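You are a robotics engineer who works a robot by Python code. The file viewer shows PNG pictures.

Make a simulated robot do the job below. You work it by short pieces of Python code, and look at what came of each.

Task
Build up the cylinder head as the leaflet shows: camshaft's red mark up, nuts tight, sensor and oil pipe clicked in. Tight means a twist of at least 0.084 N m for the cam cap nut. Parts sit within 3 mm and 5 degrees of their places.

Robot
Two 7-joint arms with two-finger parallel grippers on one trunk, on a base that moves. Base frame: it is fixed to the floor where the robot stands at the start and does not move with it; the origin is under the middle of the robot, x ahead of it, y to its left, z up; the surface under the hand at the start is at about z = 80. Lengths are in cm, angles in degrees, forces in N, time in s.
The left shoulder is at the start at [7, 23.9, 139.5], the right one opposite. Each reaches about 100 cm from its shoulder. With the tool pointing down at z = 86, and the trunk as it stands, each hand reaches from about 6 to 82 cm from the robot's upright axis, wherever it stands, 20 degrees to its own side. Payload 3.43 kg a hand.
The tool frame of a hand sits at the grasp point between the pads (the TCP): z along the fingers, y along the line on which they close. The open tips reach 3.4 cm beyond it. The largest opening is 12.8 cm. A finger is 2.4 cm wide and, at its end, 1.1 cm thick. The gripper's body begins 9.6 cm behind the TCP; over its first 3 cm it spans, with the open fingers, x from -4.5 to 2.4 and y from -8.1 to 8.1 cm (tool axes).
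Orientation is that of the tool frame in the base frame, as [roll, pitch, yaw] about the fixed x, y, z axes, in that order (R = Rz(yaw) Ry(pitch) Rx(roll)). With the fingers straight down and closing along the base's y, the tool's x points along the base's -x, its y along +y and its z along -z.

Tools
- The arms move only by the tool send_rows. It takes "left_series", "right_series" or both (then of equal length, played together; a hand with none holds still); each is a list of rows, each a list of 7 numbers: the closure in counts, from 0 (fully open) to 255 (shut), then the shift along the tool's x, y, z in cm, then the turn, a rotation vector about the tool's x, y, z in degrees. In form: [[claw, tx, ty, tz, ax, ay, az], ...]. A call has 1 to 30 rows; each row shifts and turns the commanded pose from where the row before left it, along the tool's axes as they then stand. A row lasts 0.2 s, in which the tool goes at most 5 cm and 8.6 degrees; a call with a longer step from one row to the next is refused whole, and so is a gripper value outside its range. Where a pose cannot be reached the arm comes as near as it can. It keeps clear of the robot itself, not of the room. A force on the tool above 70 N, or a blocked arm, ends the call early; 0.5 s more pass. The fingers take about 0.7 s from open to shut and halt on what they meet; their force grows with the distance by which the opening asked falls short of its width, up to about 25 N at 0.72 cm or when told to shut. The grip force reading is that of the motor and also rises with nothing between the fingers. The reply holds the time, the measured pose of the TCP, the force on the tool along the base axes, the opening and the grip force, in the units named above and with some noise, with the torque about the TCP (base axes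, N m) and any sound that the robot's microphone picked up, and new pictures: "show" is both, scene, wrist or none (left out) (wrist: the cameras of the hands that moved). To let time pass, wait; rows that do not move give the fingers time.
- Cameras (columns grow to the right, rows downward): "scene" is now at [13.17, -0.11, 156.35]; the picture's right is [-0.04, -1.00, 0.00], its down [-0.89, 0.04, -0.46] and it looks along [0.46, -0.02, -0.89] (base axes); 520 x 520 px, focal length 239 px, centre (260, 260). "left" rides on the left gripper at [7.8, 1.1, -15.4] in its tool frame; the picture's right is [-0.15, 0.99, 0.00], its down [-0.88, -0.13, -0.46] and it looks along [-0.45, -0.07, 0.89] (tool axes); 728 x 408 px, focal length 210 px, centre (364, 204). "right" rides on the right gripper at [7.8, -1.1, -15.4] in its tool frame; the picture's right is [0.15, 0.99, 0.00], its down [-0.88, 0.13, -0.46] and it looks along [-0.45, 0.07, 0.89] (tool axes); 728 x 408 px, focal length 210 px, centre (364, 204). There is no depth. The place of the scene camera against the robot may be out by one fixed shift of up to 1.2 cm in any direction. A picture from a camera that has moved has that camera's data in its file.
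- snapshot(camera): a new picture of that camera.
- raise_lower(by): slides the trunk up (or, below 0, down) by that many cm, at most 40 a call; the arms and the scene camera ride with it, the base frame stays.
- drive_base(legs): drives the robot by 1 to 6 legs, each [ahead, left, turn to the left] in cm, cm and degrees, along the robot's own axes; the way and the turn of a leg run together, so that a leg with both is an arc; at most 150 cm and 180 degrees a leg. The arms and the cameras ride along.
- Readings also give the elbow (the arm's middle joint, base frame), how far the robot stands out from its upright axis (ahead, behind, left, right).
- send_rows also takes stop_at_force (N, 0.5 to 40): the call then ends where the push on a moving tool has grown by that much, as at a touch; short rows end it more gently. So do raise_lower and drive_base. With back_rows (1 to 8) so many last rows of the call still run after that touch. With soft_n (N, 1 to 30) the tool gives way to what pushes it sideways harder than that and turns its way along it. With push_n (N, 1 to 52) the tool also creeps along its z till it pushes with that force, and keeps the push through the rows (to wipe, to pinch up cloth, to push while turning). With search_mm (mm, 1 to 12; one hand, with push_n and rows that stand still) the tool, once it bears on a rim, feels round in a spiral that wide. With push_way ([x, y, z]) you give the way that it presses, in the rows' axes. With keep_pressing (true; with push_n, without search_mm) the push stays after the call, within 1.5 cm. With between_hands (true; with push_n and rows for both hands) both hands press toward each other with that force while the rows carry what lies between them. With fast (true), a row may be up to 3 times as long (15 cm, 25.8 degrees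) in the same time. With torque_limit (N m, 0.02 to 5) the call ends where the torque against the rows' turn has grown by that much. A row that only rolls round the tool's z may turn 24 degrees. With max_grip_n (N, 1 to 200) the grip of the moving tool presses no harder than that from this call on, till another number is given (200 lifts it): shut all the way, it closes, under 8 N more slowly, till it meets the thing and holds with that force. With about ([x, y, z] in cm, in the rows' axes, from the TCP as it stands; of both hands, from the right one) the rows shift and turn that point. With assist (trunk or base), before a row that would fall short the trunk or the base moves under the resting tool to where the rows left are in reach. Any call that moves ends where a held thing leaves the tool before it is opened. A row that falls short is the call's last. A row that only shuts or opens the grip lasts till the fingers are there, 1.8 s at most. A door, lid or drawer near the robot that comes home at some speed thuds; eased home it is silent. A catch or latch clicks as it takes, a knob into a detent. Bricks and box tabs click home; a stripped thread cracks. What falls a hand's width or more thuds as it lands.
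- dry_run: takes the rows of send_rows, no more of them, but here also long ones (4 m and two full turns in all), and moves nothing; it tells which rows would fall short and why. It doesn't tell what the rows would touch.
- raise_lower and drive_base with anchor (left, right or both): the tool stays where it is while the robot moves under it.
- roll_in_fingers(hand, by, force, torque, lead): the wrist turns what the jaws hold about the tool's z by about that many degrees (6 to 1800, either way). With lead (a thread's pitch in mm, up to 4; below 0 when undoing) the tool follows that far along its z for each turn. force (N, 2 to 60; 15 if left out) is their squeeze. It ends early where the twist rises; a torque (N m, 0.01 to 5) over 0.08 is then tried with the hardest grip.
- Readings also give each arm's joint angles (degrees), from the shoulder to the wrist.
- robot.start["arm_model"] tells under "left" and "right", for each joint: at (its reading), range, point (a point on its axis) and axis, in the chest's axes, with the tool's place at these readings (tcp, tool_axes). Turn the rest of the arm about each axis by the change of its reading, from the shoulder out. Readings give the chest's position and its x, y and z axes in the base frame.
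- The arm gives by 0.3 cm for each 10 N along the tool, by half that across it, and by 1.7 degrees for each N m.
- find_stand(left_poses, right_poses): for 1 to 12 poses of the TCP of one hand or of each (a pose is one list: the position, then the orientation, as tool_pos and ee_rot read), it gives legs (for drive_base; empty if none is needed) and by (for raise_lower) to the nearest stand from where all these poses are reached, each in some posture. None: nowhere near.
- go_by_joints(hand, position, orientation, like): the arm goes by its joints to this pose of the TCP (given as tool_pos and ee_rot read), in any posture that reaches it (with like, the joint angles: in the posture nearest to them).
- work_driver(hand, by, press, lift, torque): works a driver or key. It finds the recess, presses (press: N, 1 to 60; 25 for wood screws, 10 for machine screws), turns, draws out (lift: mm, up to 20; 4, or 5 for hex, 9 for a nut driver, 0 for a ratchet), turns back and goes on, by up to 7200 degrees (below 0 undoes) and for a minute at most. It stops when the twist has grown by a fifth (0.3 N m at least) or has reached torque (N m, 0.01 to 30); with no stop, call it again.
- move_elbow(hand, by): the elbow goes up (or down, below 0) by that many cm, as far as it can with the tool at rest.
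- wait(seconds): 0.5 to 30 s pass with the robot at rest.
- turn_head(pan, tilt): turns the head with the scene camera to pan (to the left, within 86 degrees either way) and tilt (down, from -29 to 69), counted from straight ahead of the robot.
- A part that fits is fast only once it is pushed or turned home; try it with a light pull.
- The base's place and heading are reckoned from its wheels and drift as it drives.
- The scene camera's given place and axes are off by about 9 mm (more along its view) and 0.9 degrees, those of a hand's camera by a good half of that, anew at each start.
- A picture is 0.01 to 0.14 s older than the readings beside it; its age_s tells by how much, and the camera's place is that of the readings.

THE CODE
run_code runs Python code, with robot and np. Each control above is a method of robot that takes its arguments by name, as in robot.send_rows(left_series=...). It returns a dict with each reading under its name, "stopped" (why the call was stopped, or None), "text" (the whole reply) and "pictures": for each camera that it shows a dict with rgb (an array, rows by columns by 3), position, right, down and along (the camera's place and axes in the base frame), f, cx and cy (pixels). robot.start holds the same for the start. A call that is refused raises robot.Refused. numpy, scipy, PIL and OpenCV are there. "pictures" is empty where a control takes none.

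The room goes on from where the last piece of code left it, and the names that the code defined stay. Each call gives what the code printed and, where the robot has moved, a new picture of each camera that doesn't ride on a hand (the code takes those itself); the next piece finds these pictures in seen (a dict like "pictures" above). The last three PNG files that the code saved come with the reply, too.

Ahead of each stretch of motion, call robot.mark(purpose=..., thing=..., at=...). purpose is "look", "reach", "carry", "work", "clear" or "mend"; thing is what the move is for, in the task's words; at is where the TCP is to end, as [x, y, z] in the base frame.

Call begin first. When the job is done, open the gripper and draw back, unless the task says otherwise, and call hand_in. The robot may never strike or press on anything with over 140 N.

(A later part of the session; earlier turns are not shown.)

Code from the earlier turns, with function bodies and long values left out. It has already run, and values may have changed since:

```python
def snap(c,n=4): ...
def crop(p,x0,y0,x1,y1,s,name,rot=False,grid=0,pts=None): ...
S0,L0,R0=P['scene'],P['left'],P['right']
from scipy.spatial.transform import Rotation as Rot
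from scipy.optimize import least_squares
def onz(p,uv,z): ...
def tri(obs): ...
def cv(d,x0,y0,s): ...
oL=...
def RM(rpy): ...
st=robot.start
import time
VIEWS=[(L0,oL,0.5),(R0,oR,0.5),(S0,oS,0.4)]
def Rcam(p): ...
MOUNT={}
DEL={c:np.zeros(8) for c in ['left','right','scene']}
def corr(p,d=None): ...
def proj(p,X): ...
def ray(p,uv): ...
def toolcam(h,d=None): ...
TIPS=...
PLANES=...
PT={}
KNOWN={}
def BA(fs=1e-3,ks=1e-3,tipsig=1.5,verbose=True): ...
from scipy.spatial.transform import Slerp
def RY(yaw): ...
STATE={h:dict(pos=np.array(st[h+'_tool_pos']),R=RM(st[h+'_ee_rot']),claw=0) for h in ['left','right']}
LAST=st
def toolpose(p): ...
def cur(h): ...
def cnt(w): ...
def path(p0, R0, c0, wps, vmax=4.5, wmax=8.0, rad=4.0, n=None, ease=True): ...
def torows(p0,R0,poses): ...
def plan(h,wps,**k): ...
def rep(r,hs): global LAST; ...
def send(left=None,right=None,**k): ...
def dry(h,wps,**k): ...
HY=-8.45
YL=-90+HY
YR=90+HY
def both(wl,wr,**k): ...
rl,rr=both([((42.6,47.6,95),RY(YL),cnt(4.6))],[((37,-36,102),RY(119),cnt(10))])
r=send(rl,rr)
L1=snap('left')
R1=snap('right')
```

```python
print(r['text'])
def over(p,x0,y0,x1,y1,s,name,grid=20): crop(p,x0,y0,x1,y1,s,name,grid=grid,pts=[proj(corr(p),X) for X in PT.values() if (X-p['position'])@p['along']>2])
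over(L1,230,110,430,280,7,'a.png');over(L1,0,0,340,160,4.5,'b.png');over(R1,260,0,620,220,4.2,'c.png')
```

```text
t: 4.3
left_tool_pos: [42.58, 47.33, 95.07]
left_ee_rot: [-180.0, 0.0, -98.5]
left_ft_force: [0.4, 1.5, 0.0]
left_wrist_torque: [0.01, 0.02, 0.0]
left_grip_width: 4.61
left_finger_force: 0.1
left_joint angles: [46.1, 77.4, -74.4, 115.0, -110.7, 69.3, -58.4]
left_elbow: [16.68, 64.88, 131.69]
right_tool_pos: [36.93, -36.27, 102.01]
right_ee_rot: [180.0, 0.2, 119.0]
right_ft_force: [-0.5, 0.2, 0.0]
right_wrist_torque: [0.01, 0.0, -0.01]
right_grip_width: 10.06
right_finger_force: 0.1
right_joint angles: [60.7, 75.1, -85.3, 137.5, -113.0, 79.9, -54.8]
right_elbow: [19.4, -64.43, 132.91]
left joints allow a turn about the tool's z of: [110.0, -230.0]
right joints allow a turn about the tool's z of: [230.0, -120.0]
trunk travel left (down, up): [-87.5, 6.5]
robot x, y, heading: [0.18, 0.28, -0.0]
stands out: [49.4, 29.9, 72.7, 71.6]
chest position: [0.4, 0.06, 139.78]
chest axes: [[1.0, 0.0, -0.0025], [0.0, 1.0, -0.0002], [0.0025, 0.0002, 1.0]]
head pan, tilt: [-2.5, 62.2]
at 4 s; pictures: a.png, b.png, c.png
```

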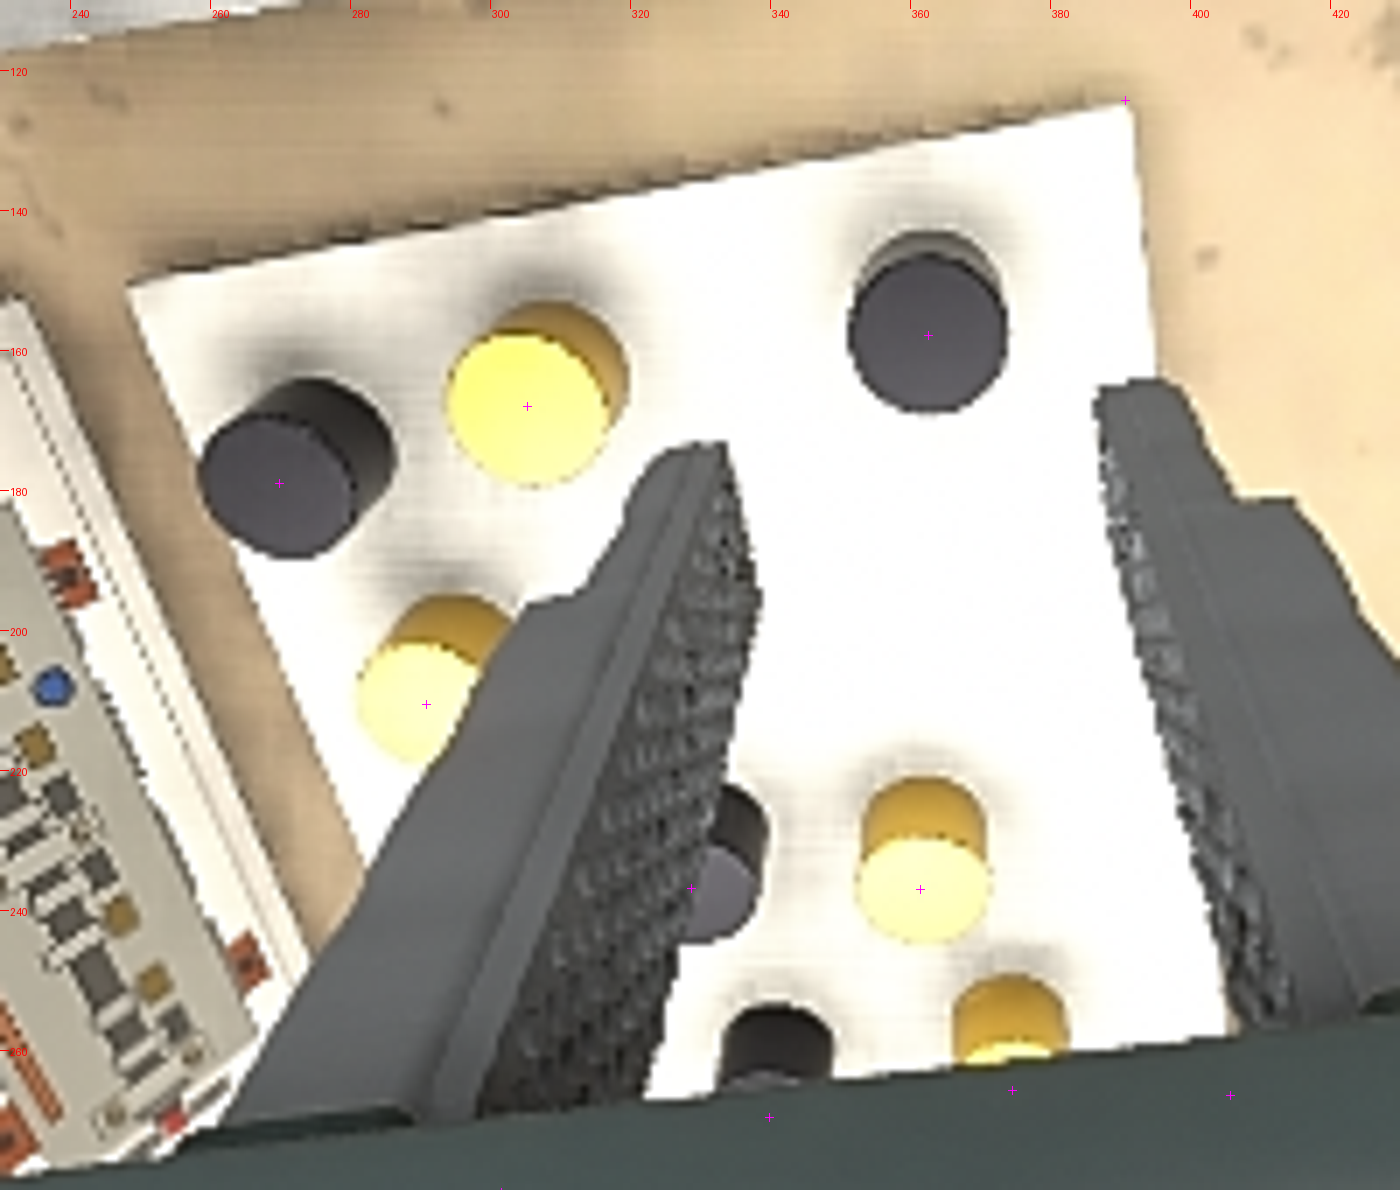

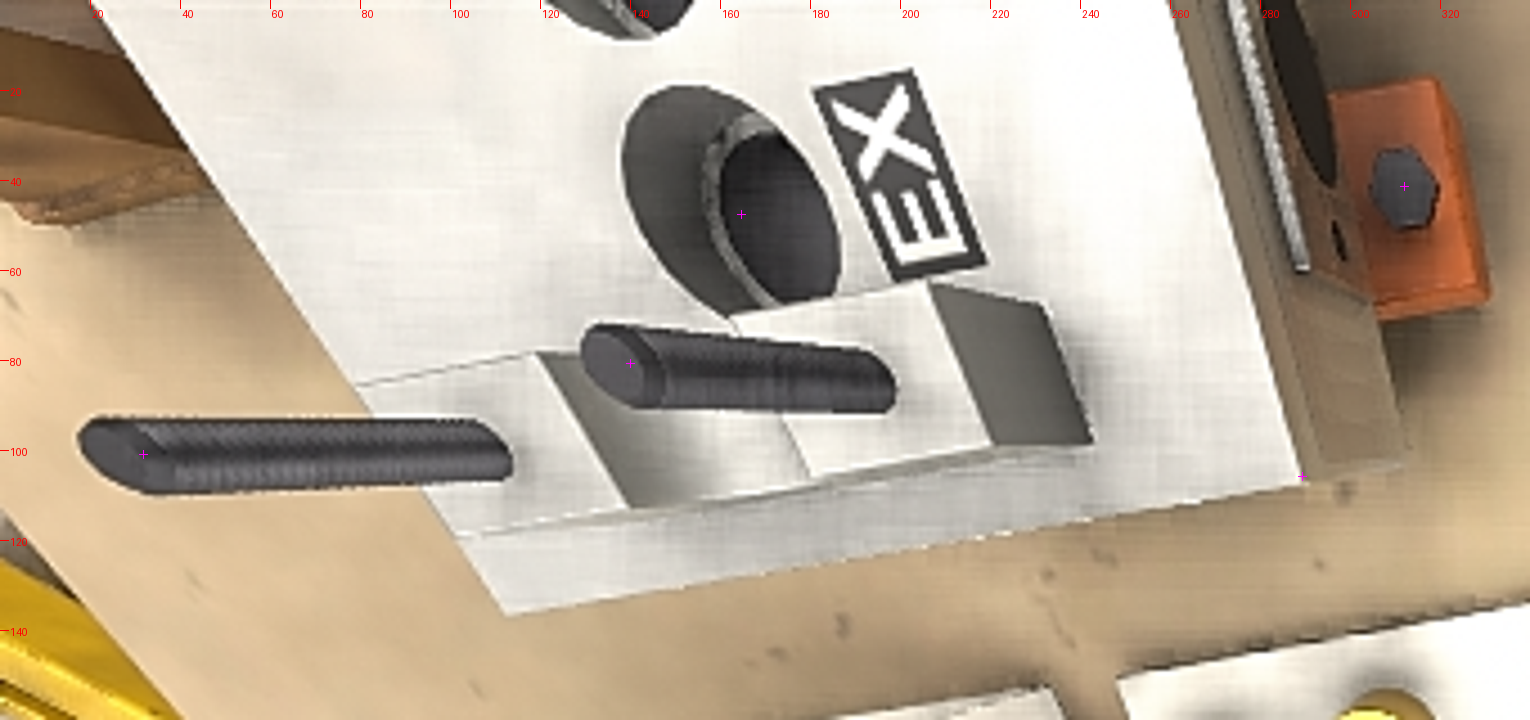

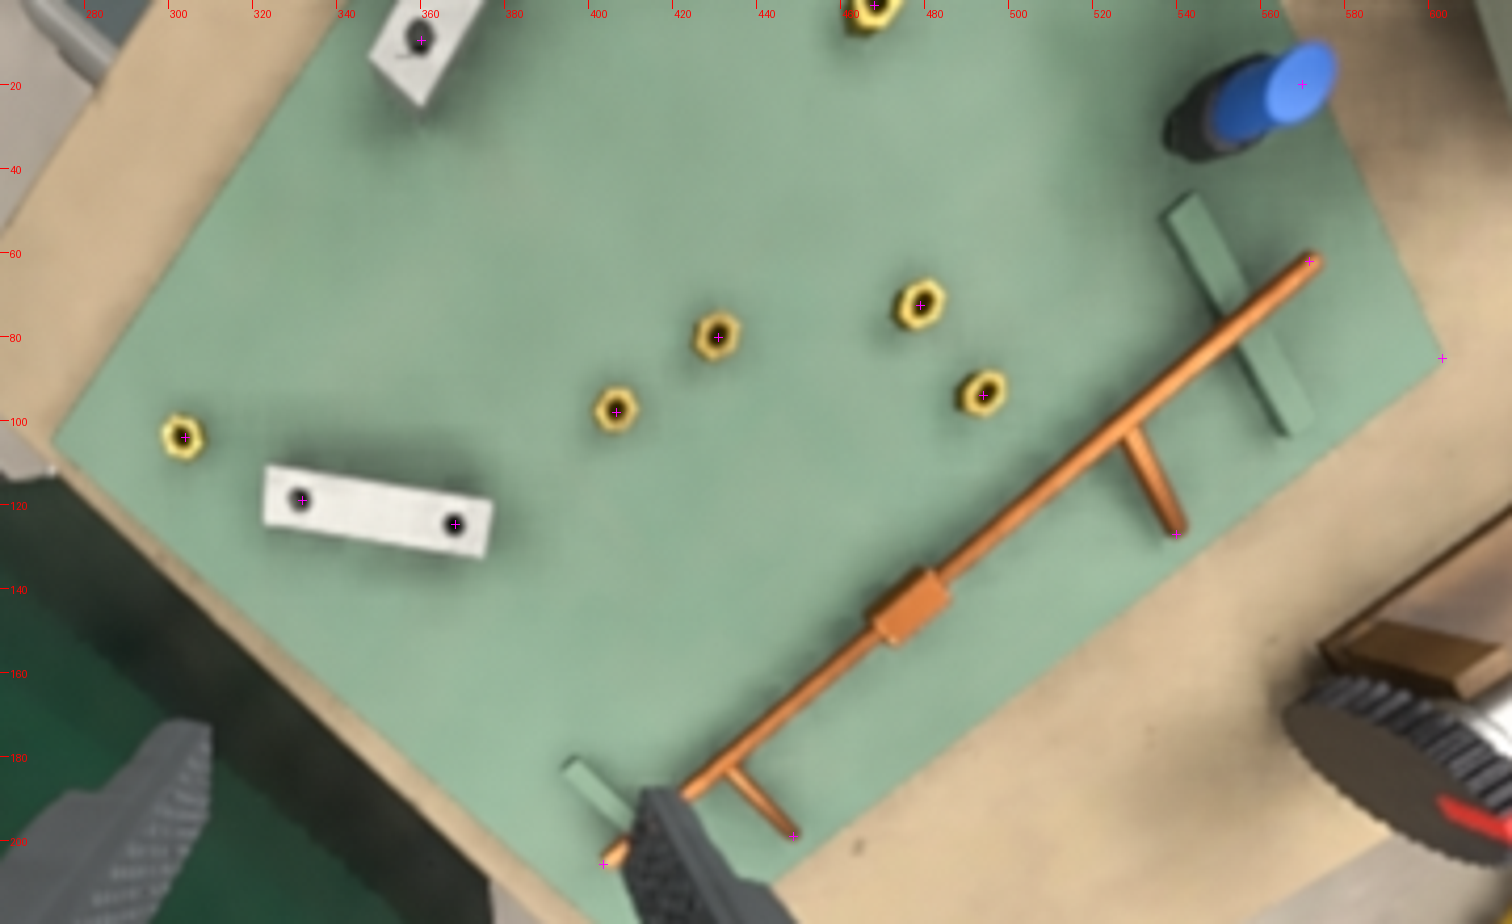

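```python
from scipy.ndimage import map_coordinates, gaussian_filter1d
def samp(p,uv):
    im=p['rgb'].astype(float); uv=np.asarray(uv)
    return np.stack([map_coordinates(im[...,c],[uv[...,1]-.5,uv[...,0]-.5],order=1,mode='nearest') for c in range(3)],-1)
def circ(p,C,rad,win=0.35,fixr=False,ex=None,ey=None,sign=0,angs=None,raw=False,minq=0.3):
    q=p if raw else corr(p); C=np.array(C,float)
    ex=np.array([1.,0,0]) if ex is None else ex; ey=np.array([0,1.,0]) if ey is None else ey
    A=np.radians(np.arange(0,360,5) if angs is None else np.asarray(angs))
    for it in range(3):
        rr=rad+np.linspace(-win,win,41)
        D=np.cos(A)[:,None]*ex+np.sin(A)[:,None]*ey
        X=C+rr[None,:,None]*D[:,None,:]
        I=samp(p,proj(q,X)); G=gaussian_filter1d(I,2,axis=1,order=1,mode='nearest')
        g=np.linalg.norm(G,axis=2)
        if sign: g=g*(np.sign(G.sum(2))==sign)
        j=g[:,2:-2].argmax(1)+2; m=g[np.arange(len(A)),j]
        re=np.array([ (lambda w,x:(w*x).sum()/max(w.sum(),1e-9))(np.clip(g[i,max(j[i]-6,0):j[i]+7]-.5*m[i],0,None),rr[max(j[i]-6,0):j[i]+7]) for i in range(len(A))])
        ok=(m>minq*np.median(m))&(j>2)&(j<38)
        E=np.stack([re*np.cos(A),re*np.sin(A)],1)[ok]
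        f=lambda x:np.hypot(E[:,0]-x[0],E[:,1]-x[1])-(rad if fixr else x[2])
        s=least_squares(f,[0,0,rad],loss='cauchy',f_scale=.025)
        C=C+s.x[0]*ex+s.x[1]*ey
        if not fixr: rad=s.x[2]
        win=max(win*.75,.22) if win>.22 else win
    e=f(s.x); return C,rad,float(np.median(np.abs(e))),int((np.abs(e)<.06).sum())
for k in ['K1','K2','Y1','Y3']:
    print(k,circ(L1,PT[k],1.45),circ(L0,PT[k],1.45),PT[k])
print(circ(L1,PT['B1'],1.5,sign=1))
for i in range(1,9): print(i,circ(L0,PT['B%d'%i],1.5,sign=1),PT['B%d'%i])
```

```text
K1 (array([42.64, 47.58, 82.99]), np.float64(1.4926681472387722), 0.020543298152867262, 67) (array([42.7 , 47.53, 82.99]), np.float64(1.4673809755645315), 0.02612501257324984, 65) [42.62 47.57 82.99]
K2 (array([55.46, 46.78, 82.99]), np.float64(1.4781374739427955), 0.029152561604924188, 48) (array([55.42, 46.71, 82.99]), np.float64(1.4934197409231407), 0.030493316823084204, 50) [55.36 46.68 82.99]
Y1 (array([50.22, 46.8 , 83.07]), np.float64(1.4880853083549603), 0.022379335995942995, 62) (array([50.19, 46.57, 83.07]), np.float64(1.4917373011685835), 0.06659991962084644, 35) [50.17 46.64 83.07]
Y3 (array([46.39, 59.4 , 83.07]), np.float64(1.4971343853636434), 0.044539040120635254, 45) (array([46.42, 59.35, 83.07]), np.float64(1.5311320038933989), 0.04527301104861736, 45) [46.4  59.31 83.07]
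(array([52.99, 33.9 , 91.59]), np.float64(1.5420178462006309), 0.006974589881080351, 58)
1 (array([52.94, 33.89, 91.59]), np.float64(1.5185700284474024), 0.024313284123362422, 61) [52.88 33.95 91.59]
2 (array([52.41, 30.34, 91.59]), np.float64(1.508294420127588), 0.020742876419315492, 63) [52.33 30.37 91.59]
3 (array([51.58, 24.78, 91.59]), np.float64(1.4998104144971818), 0.017212913849205203, 67) [51.49 24.81 91.59]
4 (array([51.05, 21.2 , 91.59]), np.float64(1.507224521249452), 0.02128272976788015, 52) [50.97 21.25 91.59]
5 (array([50.22, 15.66, 91.59]), np.float64(1.490653161276798), 0.019180444946394593, 36) [50.2  15.7  91.59]
6 (array([49.69, 12.1 , 91.59]), np.float64(1.5154769213663601), 0.021724922842762173, 62) [49.63 12.14 91.59]
7 (array([48.87,  6.57, 91.58]), np.float64(1.508961638936067), 0.026367011428956255, 58) [48.81  6.59 91.58]
8 (array([48.35,  3.02, 91.58]), np.float64(1.516720995752703), 0.02528908811744235, 43) [48.28  3.05 91.58]
at 4 s; pictures: none, as the robot has not moved
```

```python
def cobs(p,k,rad,**kw):
    C,r_,e,n=circ(p,PT[k],rad,**kw); return tuple(proj(corr(p),C))
oL1=cv(dict(wNR=(1131,101),wFR=(127,286)),230,110,7)
oL1.update(cv(dict(bL=(1404,187),cNL=(1302,484),cFL=(507,615),sNL=(614,364),sFL=(113,452)),0,0,4.5))
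oL['wFR']=(345+128/8,20+955/8)
for k in ['K1','K2','Y1','Y3']: oL1[k]=cobs(L1,k,1.49)
oL1['B1']=cobs(L1,'B1',1.54,sign=1)
for i in [1,2,3,4,6,7,8]: oL['B%d'%i]=cobs(L0,'B%d'%i,1.52,sign=1)
for k in ['K1','K2']: oL[k]=cobs(L0,k,1.48)
oR1=cv(dict(N1=(983,393),N2=(921,304),N4=(718,336),N5=(616,410),N6=(182,437),C3a=(454,524),C3b=(300,499),C2b=(420,37),SE=(1301,83),gFL=(1445,362)),260,0,4.2)
VIEWS+=[(L1,oL1,.5),(R1,oR1,.5)]
for k in ['sNL','sFL','sFM','sFR','sNR','sNM']:
    for p,o,s in VIEWS[:3]:
        if k in o: o[k+'_']=o.pop(k)
oL1.pop('sNL');oL1.pop('sFL')
BA(fs=1,ks=1e-3)
for k in ['B1','B2','B3','B4','B5','B6','B7','B8','K1','K2','K3','K4','Y1','Y2','Y3','Y4','wNR','gFL']: print(k,PT[k])
```

```text
cost 22.840109188619117 414
left [ 0.17  0.4   1.16 -0.23  0.18  0.1   0.09  0.  ]
right [ 0.37 -0.18 -0.38  0.17 -0.02  0.08 -0.48 -0.  ]
scene [-0.05 -0.34  2.67 -0.43 -0.43  0.23  0.58 -0.  ]
left rms 0.15 {}
right rms 0.14 {}
scene rms 0.13 {}
left rms 0.12 {}
right rms 0.15 {}
tips left [-0.17 -0.37  0.71  1.6  -0.63  0.98 -0.73  0.47]
tips right [ 0.6  -0.79  0.11  0.75 -0.01 -1.29 -1.44  0.5 ]
B1 [52.86 33.9  91.76]
B2 [52.33 30.37 91.75]
B3 [51.48 24.81 91.75]
B4 [50.97 21.25 91.76]
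B5 [50.15 15.69 91.75]
B6 [49.6  12.15 91.76]
B7 [48.77  6.58 91.75]
B8 [48.24  3.04 91.75]
K1 [42.61 47.5  83.19]
K2 [55.34 46.67 83.19]
K3 [51.2  57.82 83.19]
K4 [51.85 64.69 83.19]
Y1 [50.14 46.68 83.26]
Y2 [54.69 51.86 83.26]
Y3 [46.35 59.26 83.26]
Y4 [45.99 65.51 83.26]
wNR [37.94 44.99 80.66]
gFL [60.84 -5.51 80.48]
at 4 s; pictures: none, as the robot has not moved
```

```python
def go(h,wps,vmax=4.5,wmax=8.0,rad=4.0,extra=None,n=None,**k):
    rows=plan(h,wps,vmax=vmax,wmax=wmax,rad=rad,n=n)+(extra or [])
    return send(**{h:rows},**k)
def Z(c): return [c,0,0,0,0,0,0]
tg=[PT['K1'][0],PT['K1'][1],85.4]
robot.mark(purpose='reach',thing='black (EX) tappet',at=tg)
go('left',[(tg,RY(YL),cnt(4.2))],vmax=3.5)
La=snap('left');crop(La,280,110,450,250,7,'a.png',grid=20,pts=[proj(corr(La),PT['K1'])])
print(circ(La,PT['K1'],1.49))
```

```text
left t 5.7 pos [42.32 47.54 85.47] rpy [-179.86    0.25  -98.51] F [-0.2, -0.2, -0.2] T [-0.02, 0.01, 0.01] w 4.29 gf 0.0 J [39.0, 71.0, -77.3, 105.2, -117.4, 60.5, -58.7]
  stopped: None ["left joints allow a turn about the tool's z of: [110.0, -240.0]"]
(array([42.5 , 47.49, 83.19]), np.float64(1.504635141949906), 0.011680631110385975, 60)
at 6 s; pictures: scene, a.png
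```

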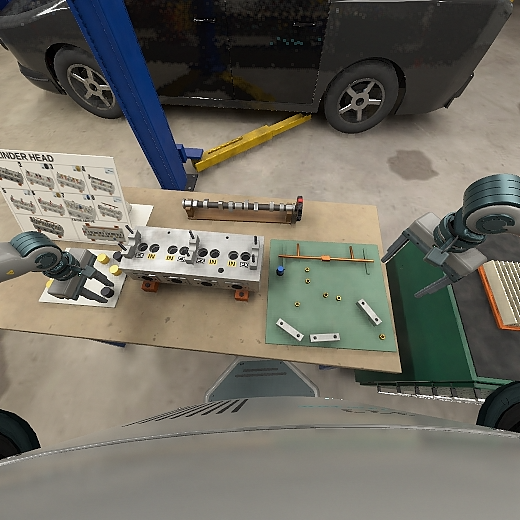

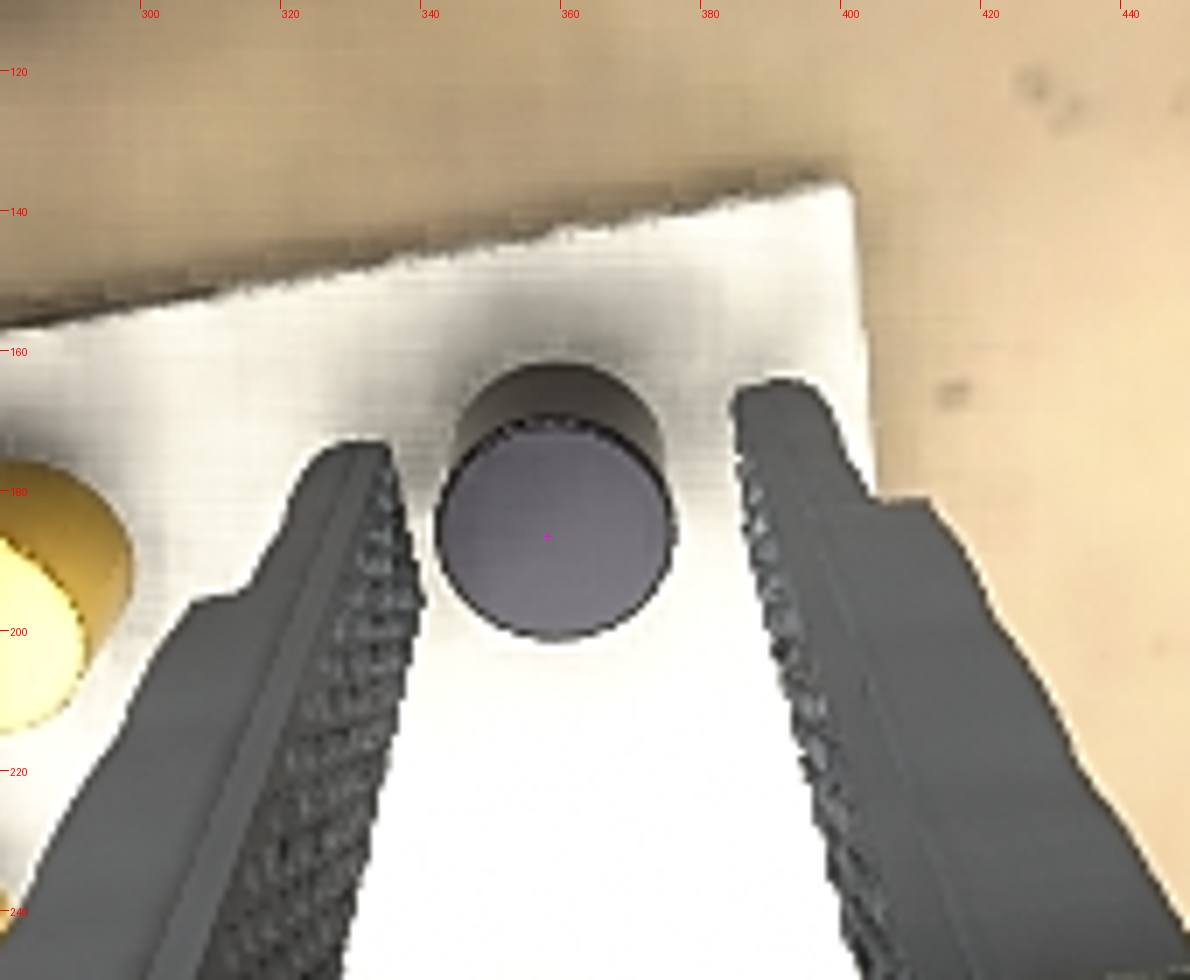

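```python
print(LAST['left_tool_pos'],LAST['left_ee_rot'],LAST['chest position'])
r=send(left=[[cnt(4.2),0,0.17,0,0,0,0],Z(255),Z(255)])
print(r['text'])
for i in range(3):
    time.sleep(0.1); p=robot.snapshot(camera='left'); print(p['text'],p['pictures']['left']['position'],p['pictures']['left']['along'].tolist())
La=snap('left')
def intool(p,X):
    t,R=toolpose(p); return R.T@(np.array(X)-t)
C=circ(La,PT['K1'],1.49); print(C,intool(La,C[0]))
crop(La,280,110,450,250,7,'a.png',grid=20,pts=[proj(corr(La),C[0])])
```

```text
[42.45, 47.53, 85.37] [-179.9, 0.2, -98.5] [0.41, 0.06, 139.78]
left t 6.8 pos [42.36 47.59 85.43] rpy [-179.95    0.14  -98.61] F [0.4, 0.3, 0.8] T [0.02, 0.01, -0.01] w 2.86 gf 24.9 J [38.9, 71.1, -77.3, 105.2, -117.3, 60.4, -58.9]
  stopped: None ["left joints allow a turn about the tool's z of: [110.0, -240.0]"]
t: 6.8
left_tool_pos: [42.35, 47.62, 85.34]
left_ee_rot: [-179.9, 0.2, -98.5]
left_ft_force: [0.4, 0.3, 0.8]
left_mean force: [-0.04, 0.09, 0.26]
left_wrist_torque: [0.02, 0.01, -0.01]
left_grip_width: 2.86
left_finger_force: 24.9
left_joint angles: [38.9, 71.1, -77.3, 105.2, -117.3, 60.4, -58.9]
left_elbow: [18.39, 63.33, 126.97]
right_tool_pos: [36.94, -36.24, 102.03]
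right_ee_rot: [-179.9, 0.2, 119.0]
right_ft_force: [1.2, 0.0, -0.1]
right_mean force: [-0.16, -0.22, 0.14]
right_wrist_torque: [-0.03, -0.01, 0.01]
right_grip_width: 10.06
right_finger_force: 0.1
right_joint angles: [60.7, 75.0, -85.2, 137.5, -112.9, 79.9, -54.8]
right_elbow: [19.4, -64.43, 132.91]
left joints allow a turn about the tool's z of: [110.0, -240.0]
trunk travel left (down, up): [-87.5, 6.5]
robot x, y, heading: [0.18, 0.28, -0.0]
stands out: [49.1, 29.9, 71.0, 71.6]
chest position: [0.41, 0.06, 139.78]
chest axes: [[1.0, 0.0, -0.0025], [0.0, 1.0, -0.0002], [0.0025, 0.0002, 1.0]]
head pan, tilt: [-2.5, 62.2]
taken [ 40.09  40.01 100.81] [0.1326, 0.4391, -0.8886]
taken [ 40.09  40.01 100.81] [0.1326, 0.4391, -0.8886]
taken [ 40.09  40.01 100.81] [0.1326, 0.4391, -0.8886]
(array([42.34, 47.53, 83.19]), np.float64(1.499074241831645), 0.020698110555750215, 48) [0.07 0.01 2.24]
at 7 s; pictures: scene, a.png
```

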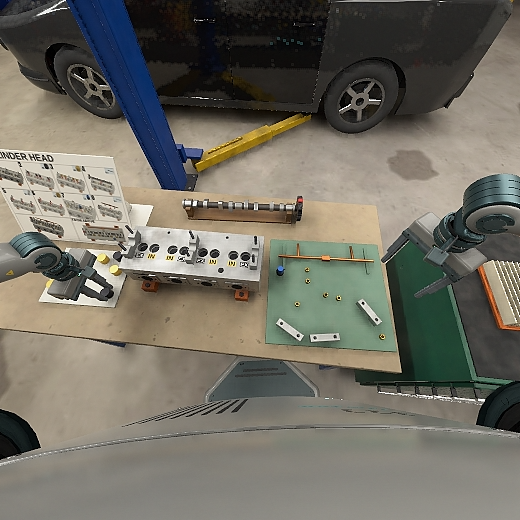

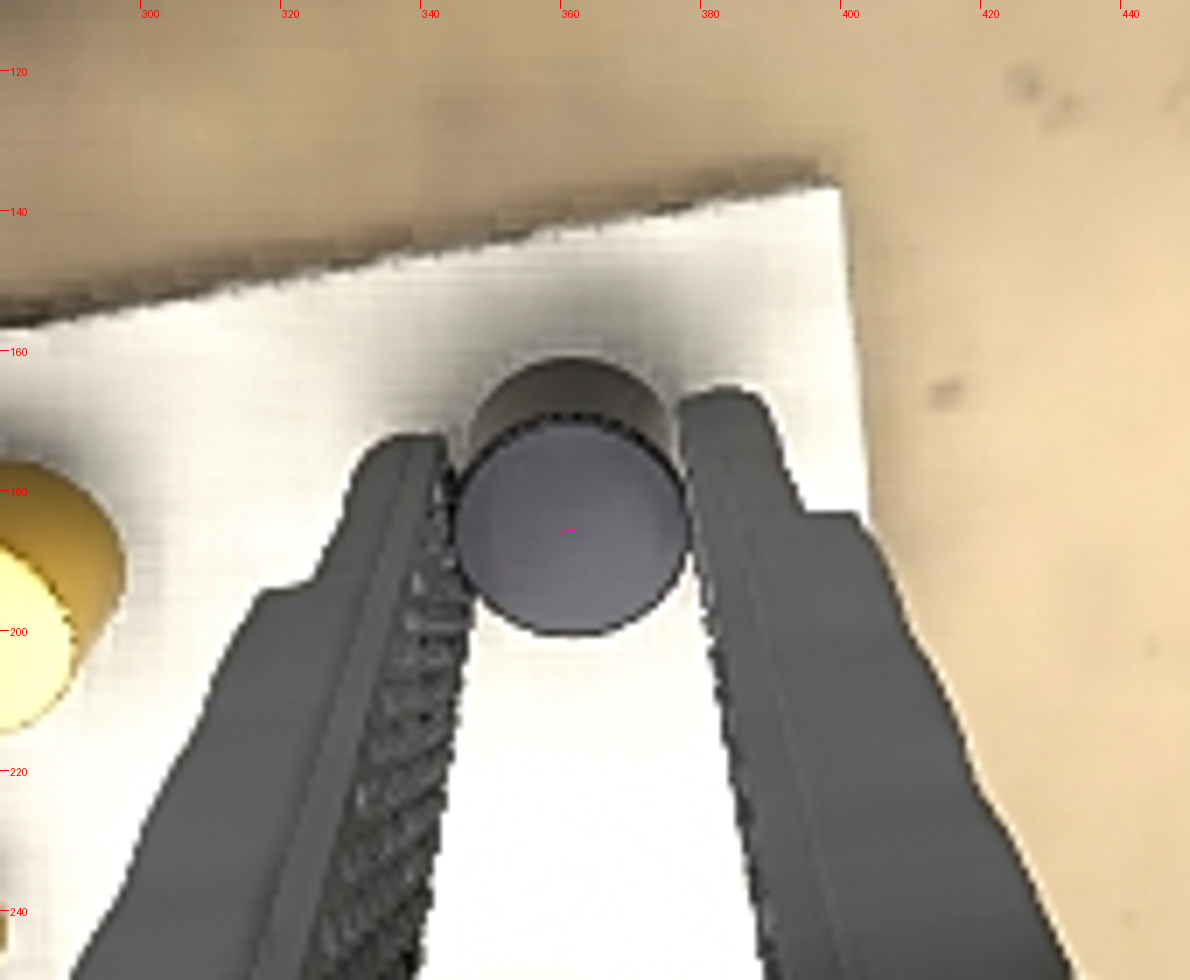

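```python
TOP=91.75
off=np.array([0.07,0,0])
b=PT['B1']; tg=np.array([b[0],b[1],97.4])-RY(YL)@off
robot.mark(purpose='carry',thing='black (EX) tappet',at=[*tg[:2],95.5])
p0,_=cur('left')
go('left',[((p0[0],p0[1],92),None,None),((p0[0]+1,p0[1]-1,106),None,None),((tg[0],tg[1],106),RY(YL),None),(tg,RY(YL),None)],rad=4)
Lb=snap('left'); over(Lb,200,0,520,260,4.5,'a.png')
```

```text
left t 9.7 pos [53.01 34.04 97.38] rpy [-179.97    0.18  -98.56] F [0.1, -0.2, -0.6] T [-0.02, -0.02, -0.02] w 2.86 gf 25.6 J [55.6, 56.6, -73.2, 109.2, -111.7, 84.4, -47.5]
  stopped: None ["left joints allow a turn about the tool's z of: [130.0, -240.0]"]
at 10 s; pictures: scene, a.png
```

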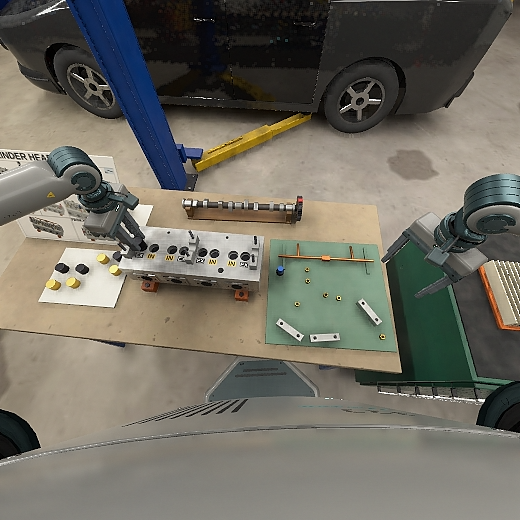

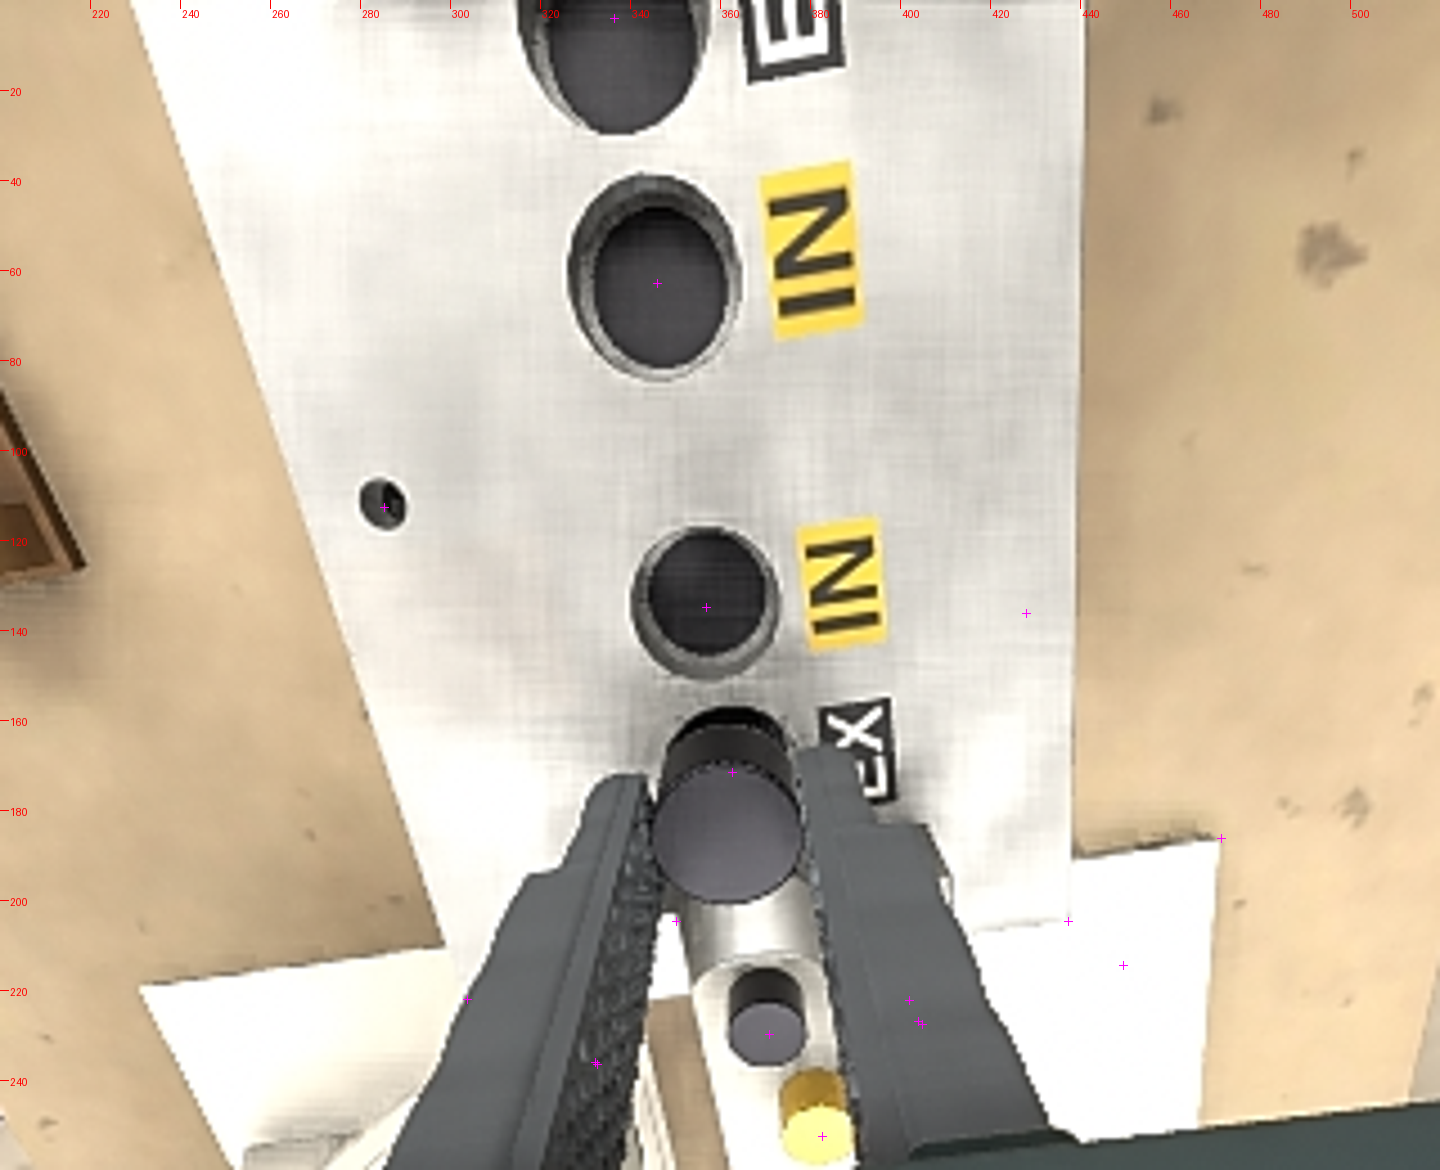

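```python
def vcorr(p,e):
    if p['cam']=='scene': return p
    t,_=toolpose(p); Q=Rot.from_rotvec(np.radians(e[3:])).as_matrix(); q=dict(p)
    q['position']=t+e[:3]+Q@(p['position']-t)
    for k in ['right','down','along']: q[k]=Q@p[k]
    return q
from scipy.sparse import lil_matrix
VE={}
def BA(fs=1,ks=1e-3,tipsig=1.5,verbose=True):
    cn={}
    for p,o,s in VIEWS:
        for k in o: cn[k]=cn.get(k,0)+1
    names=[k for k in sorted(cn) if cn[k]>1 or (k in PT and any(k in g for g in PLANES))]
    idx={k:i for i,k in enumerate(names)}
    X0=[PT[k] if k in PT else tri([(corr(p),o[k]) for p,o,s in VIEWS if k in o])[0] for k in names]
    cams=['left','right','scene']; nv=len(VIEWS)
    VV=[(p,[idx[k] for k in o if k in idx],np.array([o[k] for k in o if k in idx]),s*.6) for p,o,s in VIEWS]
    def f(x):
        D=dict(zip(cams,x[:24].reshape(3,8)));E=x[24:24+6*nv].reshape(-1,6);X=x[24+6*nv:].reshape(-1,3);r=[]
        for (p,ii,uv,s),e in zip(VV,E): r.append(((proj(corr(vcorr(p,e),D[p['cam']]),X[ii])-uv)/s).ravel())
        r.append((E/np.array([.05,.05,.05,.08,.08,.08])).ravel())
        for h in TIPS:
            r.append(((proj(toolcam(h,D[h]),[a for a,b in TIPS[h]])-np.array([b for a,b in TIPS[h]]))/tipsig).ravel())
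            r.append(D[h]/np.array([.4,.4,.7,.5,.5,.5,fs,ks]))
        r.append(D['scene']/np.array([.8,.8,1.2,.7,.7,.7,fs,ks]))
        for g in PLANES:
            z=X[[idx[k] for k in g if k in idx],2]
            if len(z)>1:r.append((z-z.mean())/0.02)
        for k,(v,s) in KNOWN.items():
            if k in idx: r.append((X[idx[k]]-v)/s)
        return np.concatenate(r)
    x0=np.concatenate([np.concatenate([DEL[c] for c in cams]),np.concatenate([VE.get(id(p),np.zeros(6)) for p,o,s in VIEWS]),np.ravel(X0)])
    res=least_squares(f,x0,loss='soft_l1',f_scale=2,x_scale='jac',max_nfev=30)
    for c,d in zip(cams,res.x[:24].reshape(3,8)): DEL[c]=d
    for (p,o,s),e in zip(VIEWS,res.x[24:24+6*nv].reshape(-1,6)): VE[id(p)]=e
    for k,X in zip(names,res.x[24+6*nv:].reshape(-1,3)): PT[k]=X
    if verbose:
        print('cost',res.cost,len(res.fun))
        for c in cams: print(c,DEL[c])
        for p,o,s in VIEWS:
            e={k:proj(corr(vcorr(p,VE[id(p)])),PT[k])-o[k] for k in o if k in idx}
            print(p['cam'],'rms %.2f'%np.sqrt(np.mean(np.square(list(e.values())))),VE[id(p)],{k:v.round(1).tolist() for k,v in e.items() if np.abs(v).max()>1})
    return res
oLb={k:cobs(Lb,k,1.54,sign=1,win=.25) for k in ['B2','B3']}
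oLb['PL']=cobs(Lb,'PL',.45,sign=1,win=.25); oLb['K2']=cobs(Lb,'K2',1.49)
oLb.update(cv(dict(cNL=(1069,919),wNR=(1220,838)),200,0,4.5))
VIEWS.append((Lb,oLb,.4))
BA()
for k,rd in [('B1',1.54),('B2',1.54),('B3',1.54),('PL',.45)]: print(k,circ(Lb,PT[k],rd,sign=1,win=.22),PT[k])
t,R=toolpose(Lb)
C=circ(Lb,t+R@np.array([.07,0,2.24]),1.49,win=.2,fixr=True); print(C,intool(Lb,C[0]))
print(circ(Lb,PT['B1'],1.54,sign=1,win=.15,fixr=True,angs=np.arange(-160,-30,3)))
```

```text
cost 48.27136563217255 462
left [ 0.16  0.43  1.17 -0.17  0.17  0.15  0.26  0.  ]
right [ 0.37 -0.15 -0.38  0.24 -0.04  0.06 -0.37 -0.  ]
scene [-0.1  -0.45  2.78 -0.53 -0.4   0.26  0.47 -0.  ]
left rms 0.14 [ 0.    0.01  0.03 -0.02 -0.    0.01] {}
right rms 0.13 [ 0.    0.01  0.02  0.02  0.   -0.04] {}
scene rms 0.13 [-0. -0. -0. -0. -0.  0.] {}
left rms 0.13 [ 0.01 -0.03 -0.02  0.02 -0.02 -0.02] {}
right rms 0.13 [-0.   -0.   -0.01 -0.01  0.02  0.04] {}
left rms 0.11 [-0.02  0.01 -0.01 -0.03  0.05  0.01] {}
B1 (array([52.91, 33.99, 91.73]), np.float64(1.5670928515983231), 0.017084118924173053, 32) [52.86 33.89 91.73]
B2 (array([52.36, 30.36, 91.72]), np.float64(1.5387062122335164), 0.01099286372344388, 66) [52.34 30.36 91.72]
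B3 (array([51.52, 24.79, 91.72]), np.float64(1.5447907065465), 0.01287567359449071, 55) [51.5  24.8  91.72]
PL (array([57.81, 26.69, 91.73]), np.float64(0.452953687800331), 0.00883548622554653, 72) [57.79 26.7  91.73]
(array([53.  , 34.01, 95.14]), 1.49, 0.03717473385716352, 43) [0.04 0.01 2.24]
(array([52.89, 33.96, 91.73]), 1.54, 0.01349469870035458, 42)
at 10 s; pictures: none, as the robot has not moved
```

```python
def rel(h,ds,claw=None):
    t,R=cur(h); c=STATE[h]['claw'] if claw is None else claw
    return [[c]+[float(x) for x in R.T@np.array(d,float)]+[0,0,0] for d in ds]
r=send(left=rel('left',[(-.11,-.08,-.3),(0,0,-.3),(0,0,-.4),(0,0,-.45),(0,0,-.45)]),stop_at_force=5)
Lc=snap('left'); over(Lc,280,90,450,250,7,'a.png')
```

```text
left t 11.2 pos [52.88 33.92 95.57] rpy [-179.94    0.17  -98.52] F [-0.3, 0.0, -0.3] T [0.01, 0.02, 0.03] w 2.86 gf 24.8 J [54.1, 55.9, -73.8, 107.9, -113.2, 82.7, -47.8]
  stopped: None ["left joints allow a turn about the tool's z of: [130.0, -240.0]"]
at 11 s; pictures: scene, a.png
```

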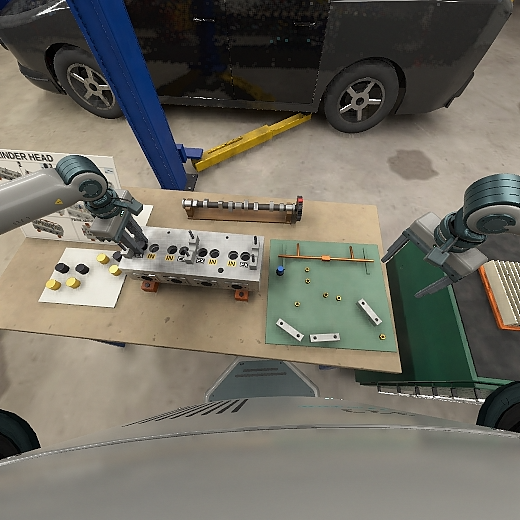

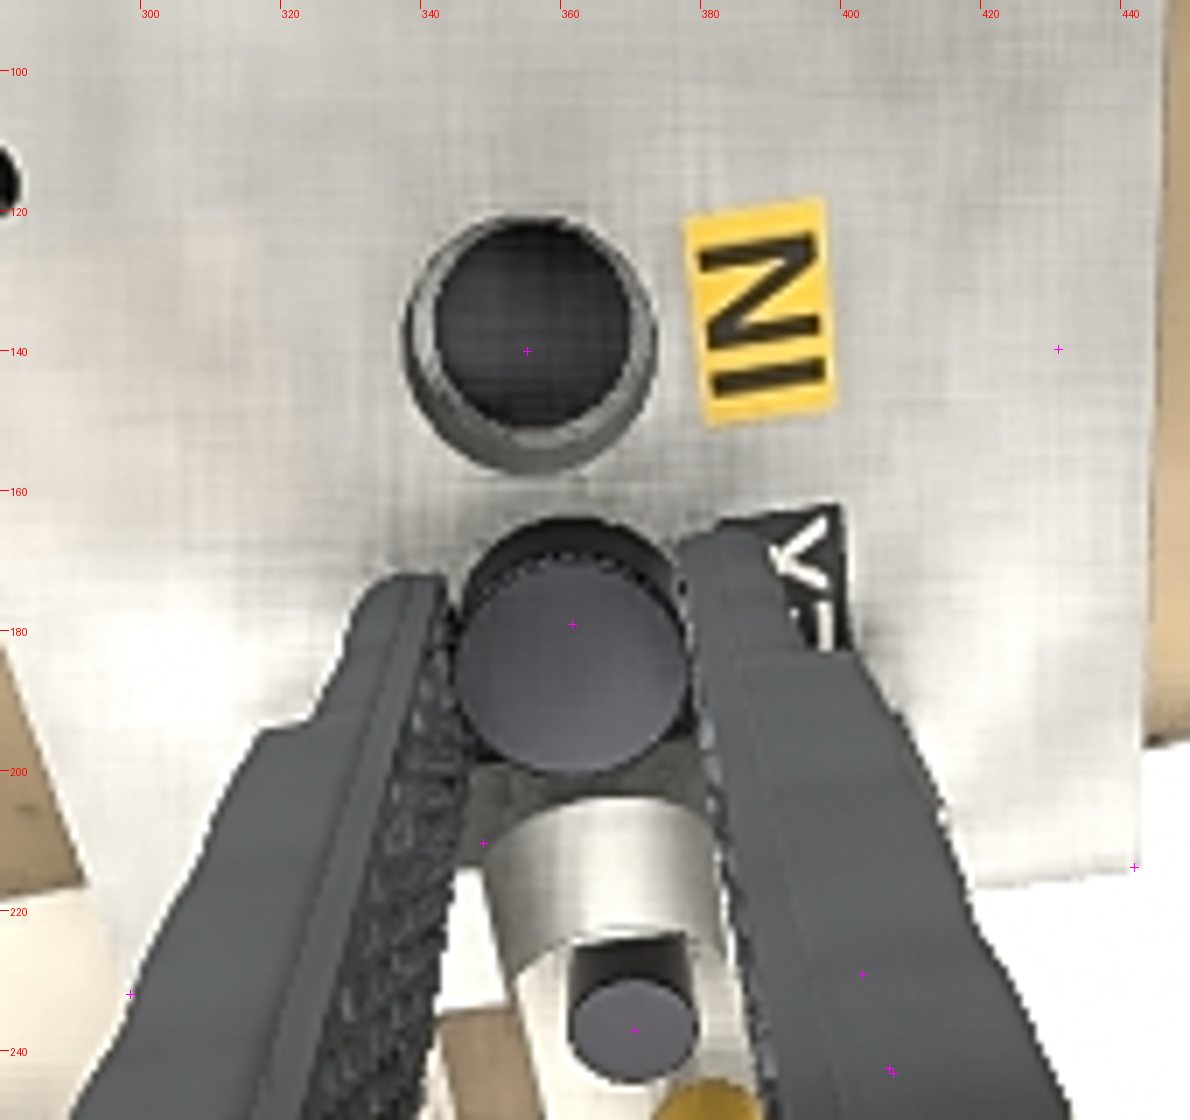

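```python
robot.mark(purpose='clear',thing='black (EX) tappet',at=[52.9,33.9,95.6])
r=send(left=[Z(cnt(4.1)),Z(cnt(4.1))])
Lc=snap('left'); over(Lc,280,90,450,250,7,'a.png')
for z in [91.7,92.0,92.3,92.6,92.9]:
    print(z,circ(Lc,[52.86,33.89,z],1.49,win=.25,angs=np.arange(20,160,4)))
print(circ(Lc,PT['B2'],1.54,sign=1,win=.22))
```

```text
left t 12.0 pos [52.88 33.9  95.58] rpy [-179.98    0.17  -98.52] F [0.4, -0.7, -0.3] T [0.01, -0.03, 0.02] w 4.07 gf 0.1 J [54.1, 55.9, -73.8, 107.8, -113.1, 82.8, -47.8]
  stopped: None ["left joints allow a turn about the tool's z of: [130.0, -240.0]"]
91.7 (array([52.68, 32.98, 91.7 ]), np.float64(2.1300629822607497), 0.06674351049592442, 15)
92.0 (array([52.94, 34.32, 92.  ]), np.float64(1.4758399640195623), 0.011221108491081377, 29)
92.3 (array([52.92, 34.13, 92.3 ]), np.float64(1.5139973321352367), 0.009938834594895862, 34)
92.6 (array([52.88, 34.02, 92.6 ]), np.float64(1.4859311984575028), 0.009462984756942516, 34)
92.9 (array([52.84, 33.9 , 92.9 ]), np.float64(1.4612756540875067), 0.009362859696351533, 34)
(array([52.31, 30.36, 91.72]), np.float64(1.5434727565591972), 0.013630588864675053, 65)
at 12 s; pictures: scene, a.png
```

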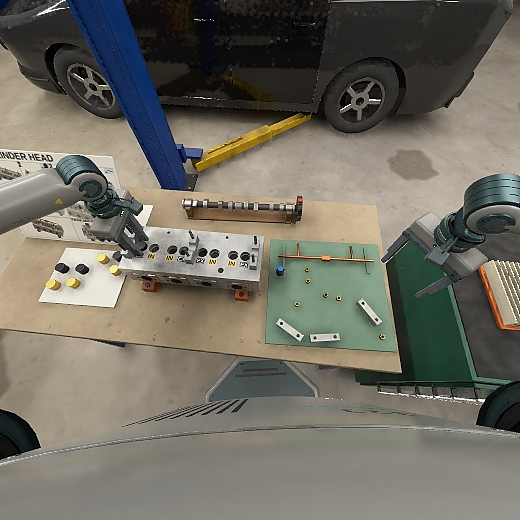

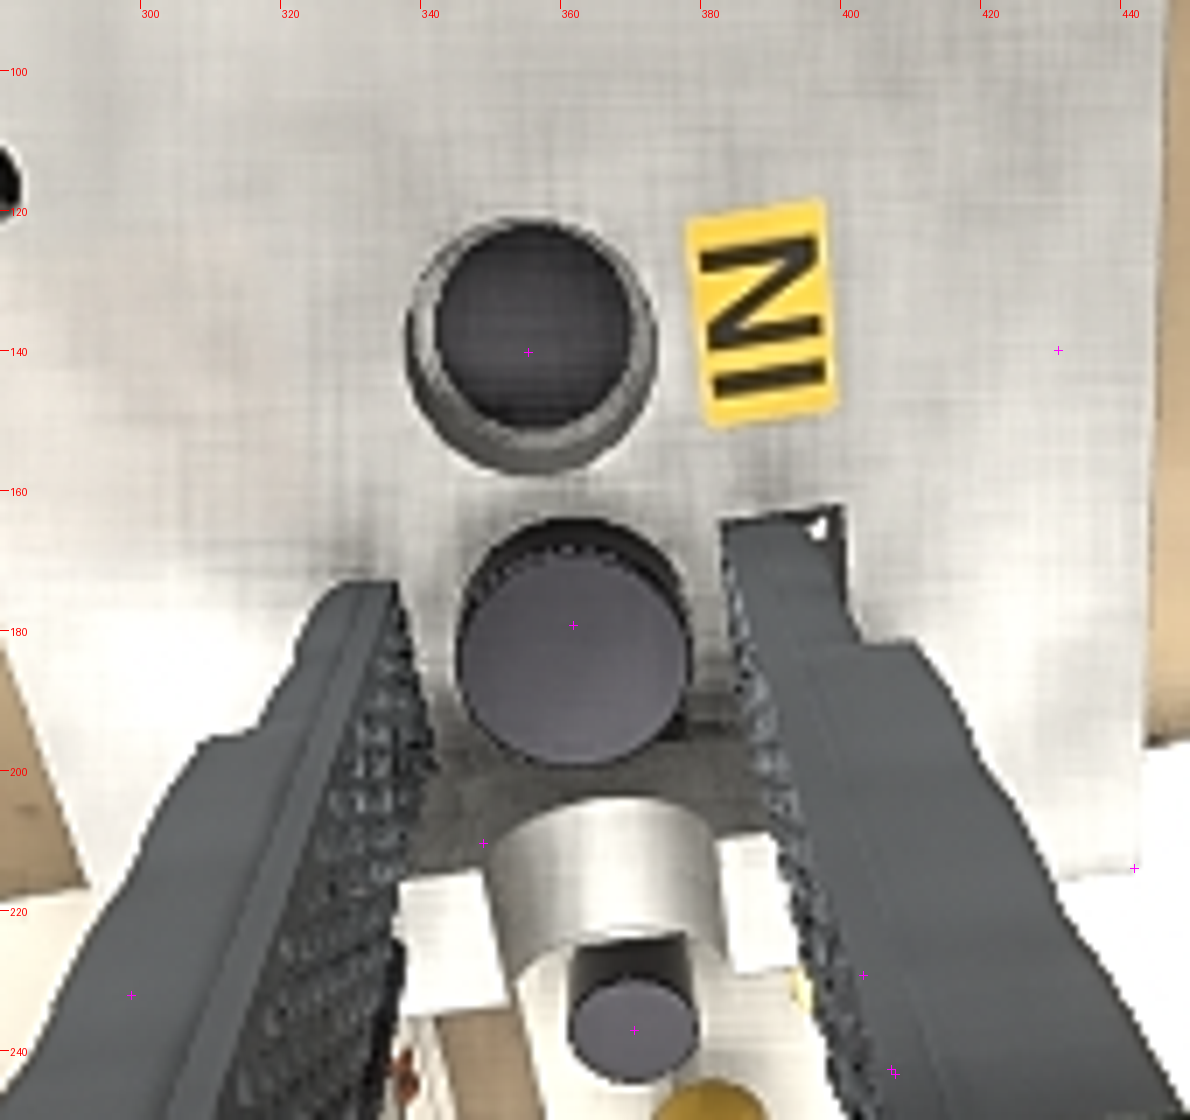

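```python
for z in [90.0,90.2,90.4,90.6,90.8]:
    out=[]
    for p,k in [(L1,'B1'),(Lb,'B2'),(Lb,'B3'),(Lc,'B2')]:
        C=circ(p,[PT[k][0],PT[k][1],z],1.3,win=.22,sign=1,angs=np.arange(-100,100,4) if p is L1 else None); out.append(np.r_[(C[0]-PT[k])[:2],C[1]])
    print(z,*out)
# floor/wall edge in L1
for z in [90.2,90.3,90.4,90.5]:
    print(z,(proj(corr(L1),[PT['B1'][0]+1.54*np.cos(a),PT['B1'][1]+1.54*np.sin(a),z]) if (a:=0.3) else 0)*4.5)
A=np.radians(np.arange(0,360,15))
crop(L1,120,0,210,90,12,'a.png',pts=[proj(corr(L1),[PT['B1'][0]+1.54*np.cos(a),PT['B1'][1]+1.54*np.sin(a),z]) for a in A for z in (91.73,90.4)])
```

```text
90.0 [ 0.42 -0.26  1.1 ] [0.03 0.04 1.31] [ 0.02 -0.06  1.31] [-0.01  0.04  1.32]
90.2 [ 0.08 -0.02  1.31] [0.02 0.01 1.3 ] [ 0.01 -0.03  1.3 ] [-0.02  0.01  1.31]
90.4 [-0.04  0.05  1.3 ] [ 0.01 -0.01  1.29] [ 0.01 -0.01  1.29] [-0.04 -0.03  1.29]
90.6 [-0.17  0.12  1.29] [-0.01 -0.04  1.27] [0.   0.02 1.28] [-0.05 -0.06  1.28]
90.8 [ 0.17 -0.1   1.15] [-0.02 -0.07  1.27] [-0.    0.04  1.27] [-0.07 -0.09  1.27]
90.2 [755.44 292.25]
90.3 [750.61 291.49]
90.4 [745.74 290.71]
90.5 [740.81 289.93]
at 12 s; pictures: a.png
```

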